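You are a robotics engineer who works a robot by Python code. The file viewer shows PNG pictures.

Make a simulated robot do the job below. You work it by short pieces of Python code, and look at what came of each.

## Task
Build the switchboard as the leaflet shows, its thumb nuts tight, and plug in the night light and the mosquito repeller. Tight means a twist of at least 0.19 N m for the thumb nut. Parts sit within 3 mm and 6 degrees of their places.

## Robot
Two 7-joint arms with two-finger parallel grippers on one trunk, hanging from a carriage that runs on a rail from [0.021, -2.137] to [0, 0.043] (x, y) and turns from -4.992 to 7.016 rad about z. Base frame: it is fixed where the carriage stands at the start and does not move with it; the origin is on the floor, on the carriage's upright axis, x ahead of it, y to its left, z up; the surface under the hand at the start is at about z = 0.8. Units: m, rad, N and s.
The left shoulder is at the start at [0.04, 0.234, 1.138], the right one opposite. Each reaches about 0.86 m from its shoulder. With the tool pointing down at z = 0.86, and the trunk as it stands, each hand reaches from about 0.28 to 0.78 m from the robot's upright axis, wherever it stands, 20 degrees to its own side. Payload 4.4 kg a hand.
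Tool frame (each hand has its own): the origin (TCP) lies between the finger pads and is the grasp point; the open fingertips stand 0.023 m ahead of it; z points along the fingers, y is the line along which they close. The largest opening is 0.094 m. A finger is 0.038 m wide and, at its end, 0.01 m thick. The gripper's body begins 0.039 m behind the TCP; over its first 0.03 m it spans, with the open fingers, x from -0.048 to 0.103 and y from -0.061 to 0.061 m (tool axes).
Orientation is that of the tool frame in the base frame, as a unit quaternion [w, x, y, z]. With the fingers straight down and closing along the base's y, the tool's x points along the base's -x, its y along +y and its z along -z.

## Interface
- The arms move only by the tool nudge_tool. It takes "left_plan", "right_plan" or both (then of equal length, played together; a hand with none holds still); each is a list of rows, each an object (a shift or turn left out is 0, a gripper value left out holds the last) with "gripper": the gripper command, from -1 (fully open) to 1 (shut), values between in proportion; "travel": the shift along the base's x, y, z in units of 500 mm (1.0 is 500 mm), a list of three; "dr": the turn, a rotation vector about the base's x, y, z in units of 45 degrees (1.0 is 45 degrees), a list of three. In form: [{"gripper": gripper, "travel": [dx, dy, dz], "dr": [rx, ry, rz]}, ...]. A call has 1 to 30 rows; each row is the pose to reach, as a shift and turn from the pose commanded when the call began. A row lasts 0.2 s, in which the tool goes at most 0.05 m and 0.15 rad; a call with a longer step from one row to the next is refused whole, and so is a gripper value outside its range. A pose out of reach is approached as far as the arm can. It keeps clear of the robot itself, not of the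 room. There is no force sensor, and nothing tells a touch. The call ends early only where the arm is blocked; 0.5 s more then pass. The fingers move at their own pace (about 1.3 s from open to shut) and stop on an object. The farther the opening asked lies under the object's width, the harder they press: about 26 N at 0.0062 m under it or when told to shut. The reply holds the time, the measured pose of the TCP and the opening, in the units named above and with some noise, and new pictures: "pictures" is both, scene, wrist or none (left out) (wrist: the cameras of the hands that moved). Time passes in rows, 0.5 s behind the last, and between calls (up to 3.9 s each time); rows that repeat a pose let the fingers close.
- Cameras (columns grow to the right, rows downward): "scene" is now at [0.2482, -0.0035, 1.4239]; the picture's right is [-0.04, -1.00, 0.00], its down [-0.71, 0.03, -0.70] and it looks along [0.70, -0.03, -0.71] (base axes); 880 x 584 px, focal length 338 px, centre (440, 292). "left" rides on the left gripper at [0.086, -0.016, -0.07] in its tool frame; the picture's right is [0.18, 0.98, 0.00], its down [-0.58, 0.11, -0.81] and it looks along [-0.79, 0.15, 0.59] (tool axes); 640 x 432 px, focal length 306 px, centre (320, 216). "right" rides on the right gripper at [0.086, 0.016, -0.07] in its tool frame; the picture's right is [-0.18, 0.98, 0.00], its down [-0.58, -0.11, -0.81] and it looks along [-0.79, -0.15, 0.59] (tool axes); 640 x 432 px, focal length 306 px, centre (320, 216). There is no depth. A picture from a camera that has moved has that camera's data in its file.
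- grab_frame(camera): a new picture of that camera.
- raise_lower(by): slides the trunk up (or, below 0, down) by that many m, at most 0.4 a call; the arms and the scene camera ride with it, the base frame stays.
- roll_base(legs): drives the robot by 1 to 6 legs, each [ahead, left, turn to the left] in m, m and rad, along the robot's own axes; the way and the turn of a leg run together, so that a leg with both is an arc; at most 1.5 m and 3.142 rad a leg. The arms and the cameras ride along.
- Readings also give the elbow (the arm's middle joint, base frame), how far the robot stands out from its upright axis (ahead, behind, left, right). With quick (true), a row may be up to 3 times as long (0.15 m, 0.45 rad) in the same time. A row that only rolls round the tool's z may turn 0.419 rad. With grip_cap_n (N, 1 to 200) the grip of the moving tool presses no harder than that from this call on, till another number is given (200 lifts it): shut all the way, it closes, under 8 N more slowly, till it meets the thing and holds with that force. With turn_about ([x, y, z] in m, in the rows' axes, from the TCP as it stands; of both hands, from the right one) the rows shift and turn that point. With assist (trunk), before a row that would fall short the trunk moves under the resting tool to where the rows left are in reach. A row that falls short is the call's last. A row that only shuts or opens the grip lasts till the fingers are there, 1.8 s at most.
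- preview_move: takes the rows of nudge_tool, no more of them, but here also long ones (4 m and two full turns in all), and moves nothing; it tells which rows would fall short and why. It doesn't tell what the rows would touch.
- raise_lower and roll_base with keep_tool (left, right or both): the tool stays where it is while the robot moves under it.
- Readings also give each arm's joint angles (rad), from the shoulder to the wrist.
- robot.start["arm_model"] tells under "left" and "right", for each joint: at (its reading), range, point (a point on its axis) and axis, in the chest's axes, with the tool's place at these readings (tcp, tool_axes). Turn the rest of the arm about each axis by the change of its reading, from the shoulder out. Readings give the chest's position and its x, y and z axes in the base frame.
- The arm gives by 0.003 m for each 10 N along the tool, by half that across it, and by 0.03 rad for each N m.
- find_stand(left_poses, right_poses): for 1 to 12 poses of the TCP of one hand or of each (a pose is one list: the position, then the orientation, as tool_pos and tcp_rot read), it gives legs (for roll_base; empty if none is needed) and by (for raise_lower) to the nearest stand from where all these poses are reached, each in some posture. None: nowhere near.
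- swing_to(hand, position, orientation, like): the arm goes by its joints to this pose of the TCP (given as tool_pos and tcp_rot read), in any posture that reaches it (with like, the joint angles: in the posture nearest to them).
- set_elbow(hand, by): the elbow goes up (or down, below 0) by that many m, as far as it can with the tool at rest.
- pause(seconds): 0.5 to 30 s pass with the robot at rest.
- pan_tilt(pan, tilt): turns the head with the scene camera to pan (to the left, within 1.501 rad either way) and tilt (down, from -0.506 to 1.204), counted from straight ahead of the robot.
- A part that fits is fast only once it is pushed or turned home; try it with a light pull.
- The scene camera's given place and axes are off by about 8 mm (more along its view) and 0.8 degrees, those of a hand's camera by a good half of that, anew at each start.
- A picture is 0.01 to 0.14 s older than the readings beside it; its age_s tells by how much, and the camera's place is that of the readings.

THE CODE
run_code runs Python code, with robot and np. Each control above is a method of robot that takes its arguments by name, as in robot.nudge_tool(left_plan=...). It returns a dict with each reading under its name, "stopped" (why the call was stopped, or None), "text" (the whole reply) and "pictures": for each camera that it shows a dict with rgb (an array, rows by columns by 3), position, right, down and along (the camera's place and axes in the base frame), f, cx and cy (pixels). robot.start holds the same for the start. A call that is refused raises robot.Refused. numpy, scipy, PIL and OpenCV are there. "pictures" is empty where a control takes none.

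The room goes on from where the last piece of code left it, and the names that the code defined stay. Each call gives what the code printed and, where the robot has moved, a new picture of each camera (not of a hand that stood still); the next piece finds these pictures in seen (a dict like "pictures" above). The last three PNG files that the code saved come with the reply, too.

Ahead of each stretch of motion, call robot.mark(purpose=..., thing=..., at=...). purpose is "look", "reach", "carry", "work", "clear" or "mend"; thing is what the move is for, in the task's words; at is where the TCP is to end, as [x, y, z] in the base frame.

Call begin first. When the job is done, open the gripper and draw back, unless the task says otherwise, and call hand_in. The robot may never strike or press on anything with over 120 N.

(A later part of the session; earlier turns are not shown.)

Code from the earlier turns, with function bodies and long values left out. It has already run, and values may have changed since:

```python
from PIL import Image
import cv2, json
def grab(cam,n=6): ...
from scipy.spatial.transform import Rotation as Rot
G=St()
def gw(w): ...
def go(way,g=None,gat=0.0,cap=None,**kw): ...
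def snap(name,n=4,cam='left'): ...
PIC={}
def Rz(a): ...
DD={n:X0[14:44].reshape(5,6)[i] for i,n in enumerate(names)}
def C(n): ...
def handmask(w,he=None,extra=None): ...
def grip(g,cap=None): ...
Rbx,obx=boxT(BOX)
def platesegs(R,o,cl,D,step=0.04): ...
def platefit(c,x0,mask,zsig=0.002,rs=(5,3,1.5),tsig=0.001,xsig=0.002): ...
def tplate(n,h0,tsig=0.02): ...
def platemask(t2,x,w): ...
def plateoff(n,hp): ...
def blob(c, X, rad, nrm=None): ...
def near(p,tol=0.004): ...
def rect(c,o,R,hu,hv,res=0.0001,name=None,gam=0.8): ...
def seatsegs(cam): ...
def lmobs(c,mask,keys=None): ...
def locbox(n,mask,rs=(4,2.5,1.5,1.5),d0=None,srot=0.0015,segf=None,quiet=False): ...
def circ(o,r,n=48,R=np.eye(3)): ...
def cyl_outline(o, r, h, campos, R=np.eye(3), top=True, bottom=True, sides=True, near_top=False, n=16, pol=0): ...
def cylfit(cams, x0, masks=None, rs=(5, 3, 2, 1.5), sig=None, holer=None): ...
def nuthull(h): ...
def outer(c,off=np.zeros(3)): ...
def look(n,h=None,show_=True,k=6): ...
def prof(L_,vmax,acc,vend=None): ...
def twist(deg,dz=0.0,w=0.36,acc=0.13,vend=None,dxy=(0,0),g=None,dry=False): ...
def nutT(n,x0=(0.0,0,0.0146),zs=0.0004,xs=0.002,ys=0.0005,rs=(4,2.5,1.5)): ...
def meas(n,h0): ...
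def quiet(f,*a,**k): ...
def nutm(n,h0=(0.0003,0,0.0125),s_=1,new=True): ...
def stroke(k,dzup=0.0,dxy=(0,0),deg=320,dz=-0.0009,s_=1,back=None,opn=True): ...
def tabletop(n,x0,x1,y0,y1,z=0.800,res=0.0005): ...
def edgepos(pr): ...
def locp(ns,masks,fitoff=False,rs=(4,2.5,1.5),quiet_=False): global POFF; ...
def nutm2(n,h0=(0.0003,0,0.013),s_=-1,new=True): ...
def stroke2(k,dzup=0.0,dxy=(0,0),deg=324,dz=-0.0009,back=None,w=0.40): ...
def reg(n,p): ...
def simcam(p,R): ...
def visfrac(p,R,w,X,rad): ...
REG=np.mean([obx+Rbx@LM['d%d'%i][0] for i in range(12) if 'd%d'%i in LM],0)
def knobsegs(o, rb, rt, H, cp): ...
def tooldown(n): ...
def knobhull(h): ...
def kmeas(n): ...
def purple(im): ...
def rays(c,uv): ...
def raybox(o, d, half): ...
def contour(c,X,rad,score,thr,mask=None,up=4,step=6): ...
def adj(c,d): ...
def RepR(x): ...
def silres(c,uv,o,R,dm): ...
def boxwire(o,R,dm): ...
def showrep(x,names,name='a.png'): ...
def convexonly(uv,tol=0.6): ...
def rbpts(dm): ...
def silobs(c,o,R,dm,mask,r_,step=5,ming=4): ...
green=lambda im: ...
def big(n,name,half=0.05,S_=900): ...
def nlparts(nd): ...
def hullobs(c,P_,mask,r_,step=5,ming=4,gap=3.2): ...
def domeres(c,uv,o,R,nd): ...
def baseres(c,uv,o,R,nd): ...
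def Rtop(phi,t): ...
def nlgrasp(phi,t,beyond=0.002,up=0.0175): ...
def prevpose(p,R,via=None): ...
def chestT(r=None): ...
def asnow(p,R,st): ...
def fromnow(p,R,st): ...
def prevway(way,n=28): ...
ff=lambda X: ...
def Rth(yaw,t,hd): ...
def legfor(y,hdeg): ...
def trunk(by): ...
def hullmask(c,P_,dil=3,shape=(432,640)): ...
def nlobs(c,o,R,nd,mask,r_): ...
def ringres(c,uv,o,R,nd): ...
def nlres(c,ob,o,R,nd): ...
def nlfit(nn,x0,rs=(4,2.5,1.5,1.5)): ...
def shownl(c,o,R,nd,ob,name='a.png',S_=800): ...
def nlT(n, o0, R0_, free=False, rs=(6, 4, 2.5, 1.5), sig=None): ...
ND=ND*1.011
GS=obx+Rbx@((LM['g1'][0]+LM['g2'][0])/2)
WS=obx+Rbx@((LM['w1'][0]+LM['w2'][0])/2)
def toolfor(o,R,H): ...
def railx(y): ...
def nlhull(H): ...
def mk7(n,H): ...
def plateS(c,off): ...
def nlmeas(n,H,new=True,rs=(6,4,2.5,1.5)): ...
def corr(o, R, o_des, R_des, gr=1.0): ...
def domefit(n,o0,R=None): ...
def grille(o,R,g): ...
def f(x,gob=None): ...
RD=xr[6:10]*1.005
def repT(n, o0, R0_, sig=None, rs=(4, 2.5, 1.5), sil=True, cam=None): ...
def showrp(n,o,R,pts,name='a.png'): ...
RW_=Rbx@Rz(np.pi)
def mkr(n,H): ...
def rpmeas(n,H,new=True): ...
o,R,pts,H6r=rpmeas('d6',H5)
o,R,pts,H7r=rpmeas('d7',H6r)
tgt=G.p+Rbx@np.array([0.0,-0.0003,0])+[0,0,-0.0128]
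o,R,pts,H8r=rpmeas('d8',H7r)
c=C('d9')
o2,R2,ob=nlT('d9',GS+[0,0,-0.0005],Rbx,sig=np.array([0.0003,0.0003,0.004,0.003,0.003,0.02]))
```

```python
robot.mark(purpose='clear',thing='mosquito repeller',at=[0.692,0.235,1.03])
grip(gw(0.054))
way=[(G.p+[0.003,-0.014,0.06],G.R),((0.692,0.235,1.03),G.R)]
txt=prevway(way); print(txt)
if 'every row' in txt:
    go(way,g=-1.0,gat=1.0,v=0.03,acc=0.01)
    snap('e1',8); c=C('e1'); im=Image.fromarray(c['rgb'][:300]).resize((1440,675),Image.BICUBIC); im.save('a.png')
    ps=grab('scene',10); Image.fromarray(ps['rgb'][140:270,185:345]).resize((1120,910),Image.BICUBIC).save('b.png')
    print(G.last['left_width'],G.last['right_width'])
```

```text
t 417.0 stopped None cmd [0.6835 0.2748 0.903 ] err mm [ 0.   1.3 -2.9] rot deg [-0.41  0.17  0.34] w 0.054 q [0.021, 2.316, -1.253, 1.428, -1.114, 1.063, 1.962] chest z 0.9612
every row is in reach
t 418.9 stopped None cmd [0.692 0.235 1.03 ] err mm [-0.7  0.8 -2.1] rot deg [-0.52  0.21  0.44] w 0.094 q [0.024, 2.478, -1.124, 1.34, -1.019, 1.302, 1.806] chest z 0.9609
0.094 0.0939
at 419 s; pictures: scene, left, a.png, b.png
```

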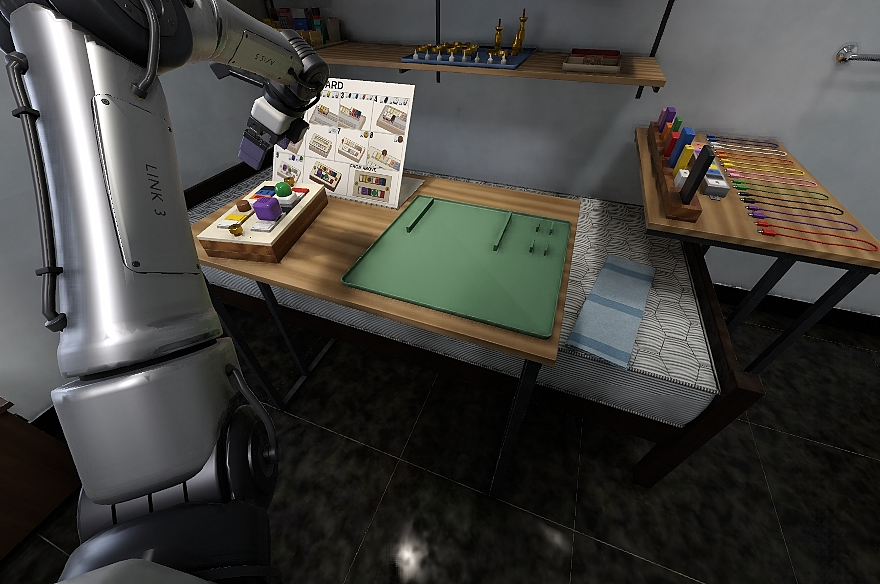

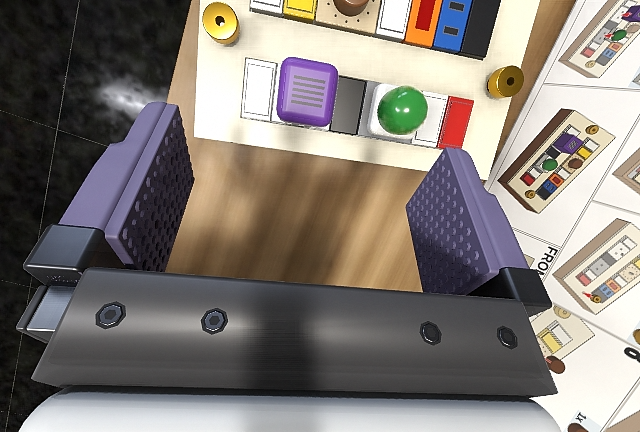

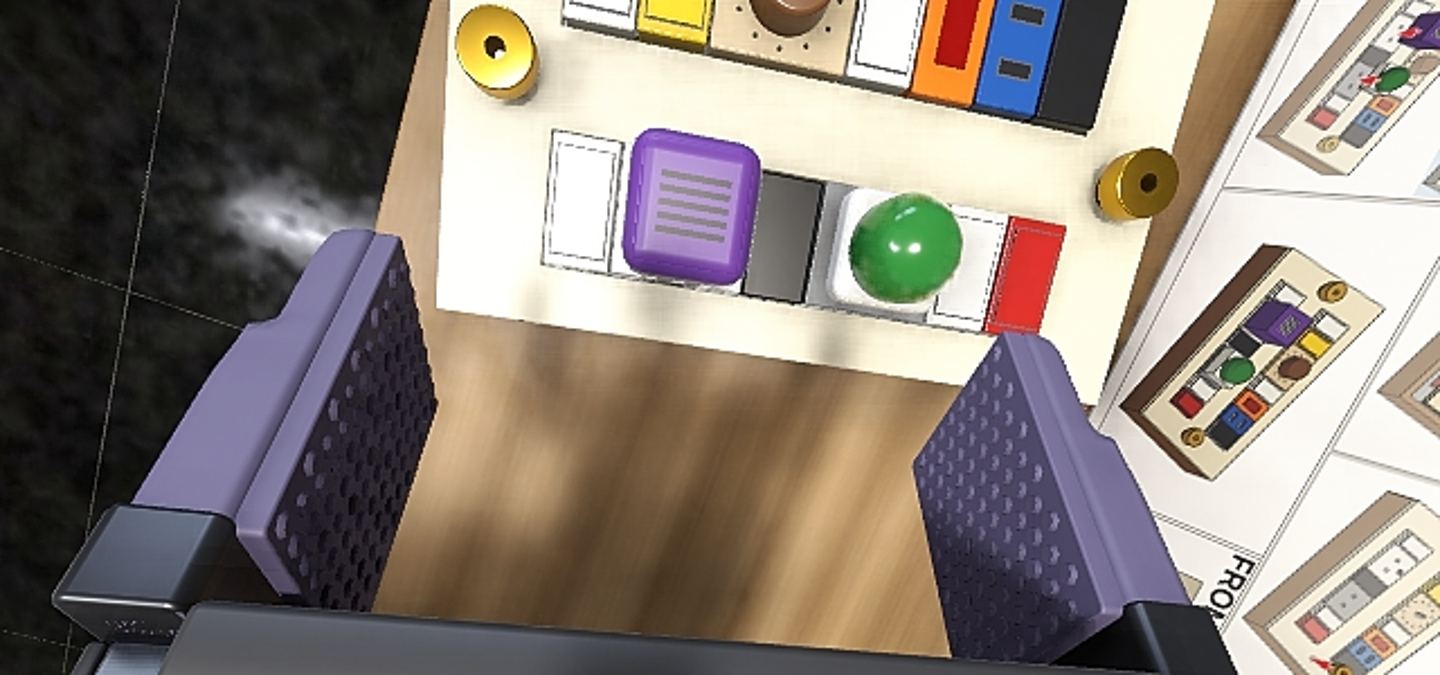

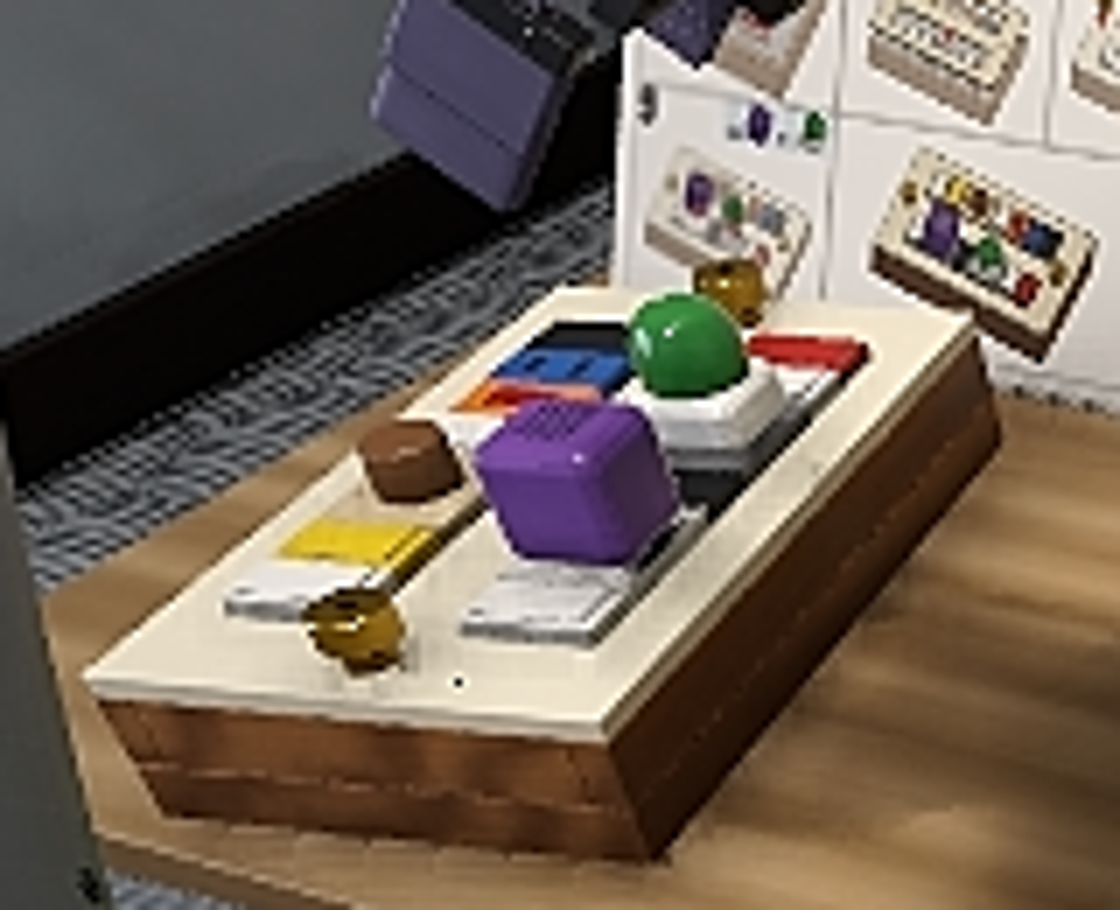

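```python
n='e1'; DD.pop(n,None); c=C(n); b,d=nlparts(ND); m=handmask(0.094)
for P_ in(GS+d[::4]@Rbx.T,GS+b[::6]@Rbx.T,WS+[0,0,RD[2]]+rbpts(RD)[::5]@Rbx.T,[REG+[0.0142*np.cos(a),0.0142*np.sin(a),z] for a in np.arange(16)*np.pi/8 for z in(0,0.017)]): m|=hullmask(c,np.array(P_),3)
locp([n],[m],rs=(6,4,2.5,1.5)); c=C(n)
o,R,pts=repT(n,WS+[0,0,RD[2]],RW_); print('repeller underside',(Rbx.T@(o-R[:,2]*RD[2]-WS)*1000).round(1),np.degrees(Rot.from_matrix(Rbx.T@R@Rz(np.pi)).as_rotvec()).round(1))
o,R,ob=nlT(n,GS,Rbx,True,sig=np.array([0.002]*3+[0.02]*3)); print('night light',(Rbx.T@(o-GS)*1000).round(1),np.degrees(Rot.from_matrix(Rbx.T@R).as_rotvec()).round(1))
for k,Xw,u,s_,Xm in lmobs(c,m,['nut0','nut1']): print(k,(Rbx.T@(Xm-Xw)*1000).round(1)[:2])
mine=np.rot90(rect(c,obx+[0,0,0.0137],Rbx,0.145,0.09,0.0004,gam=1.1),-1)
lf=np.array(Image.fromarray(PIC['c7']['rgb'][0:100,325:470]).resize((725,500),Image.BICUBIC))
Image.fromarray(np.vstack([cv2.resize(np.ascontiguousarray(mine),(725,450)),lf])).save('a.png')
```

```text
e1 d [ 0.3  -0.25 -1.87 -1.01  2.1   3.19] sd [0.38 0.34 0.32] edges 57 med 0.15 lm 7 0.66 tcp-cmd [-0.38  0.82 -3.88]
e1 n 42 30 med 0.04 sd [ 0.21  0.13  0.86  7.6  17.43  7.43]
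repeller underside [-0.1  0.5 -1.6] [ 0.7 -0.   0.3]
e1 n [21, 19, 10] med 0.12 sd [ 0.24  0.18  0.88  8.53  9.57 10.16]
night light [ 1.6  0.5 -4. ] [ 0.7 -0.5  0. ]
nut0 [-0.5 -0.5]
nut1 [-0.3  0.1]
at 419 s; pictures: a.png
```

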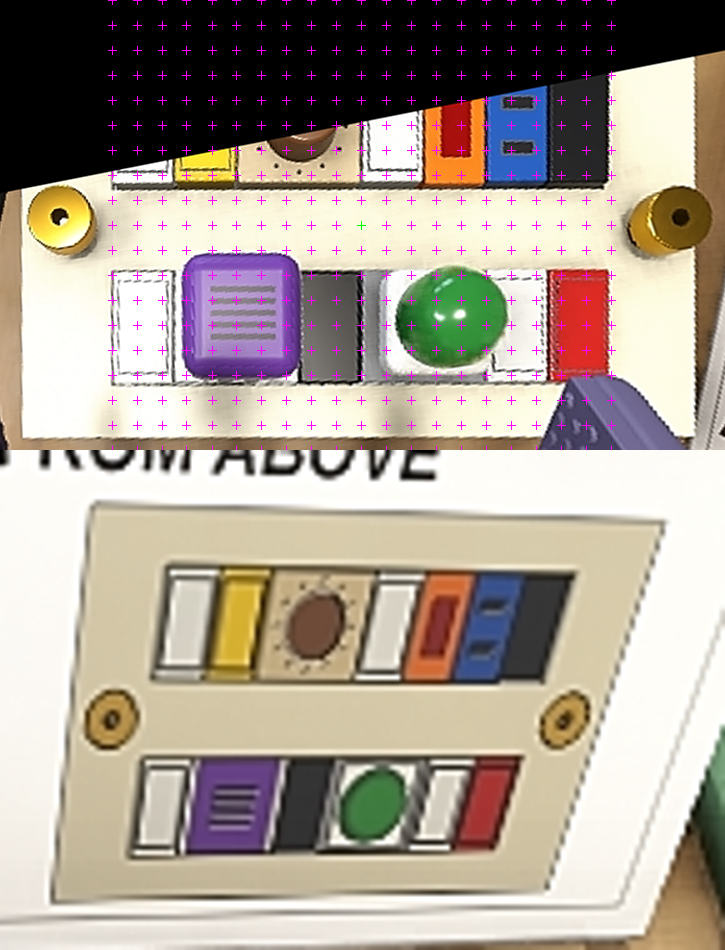

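Request:
hand_in()

```text
Handed in.
```

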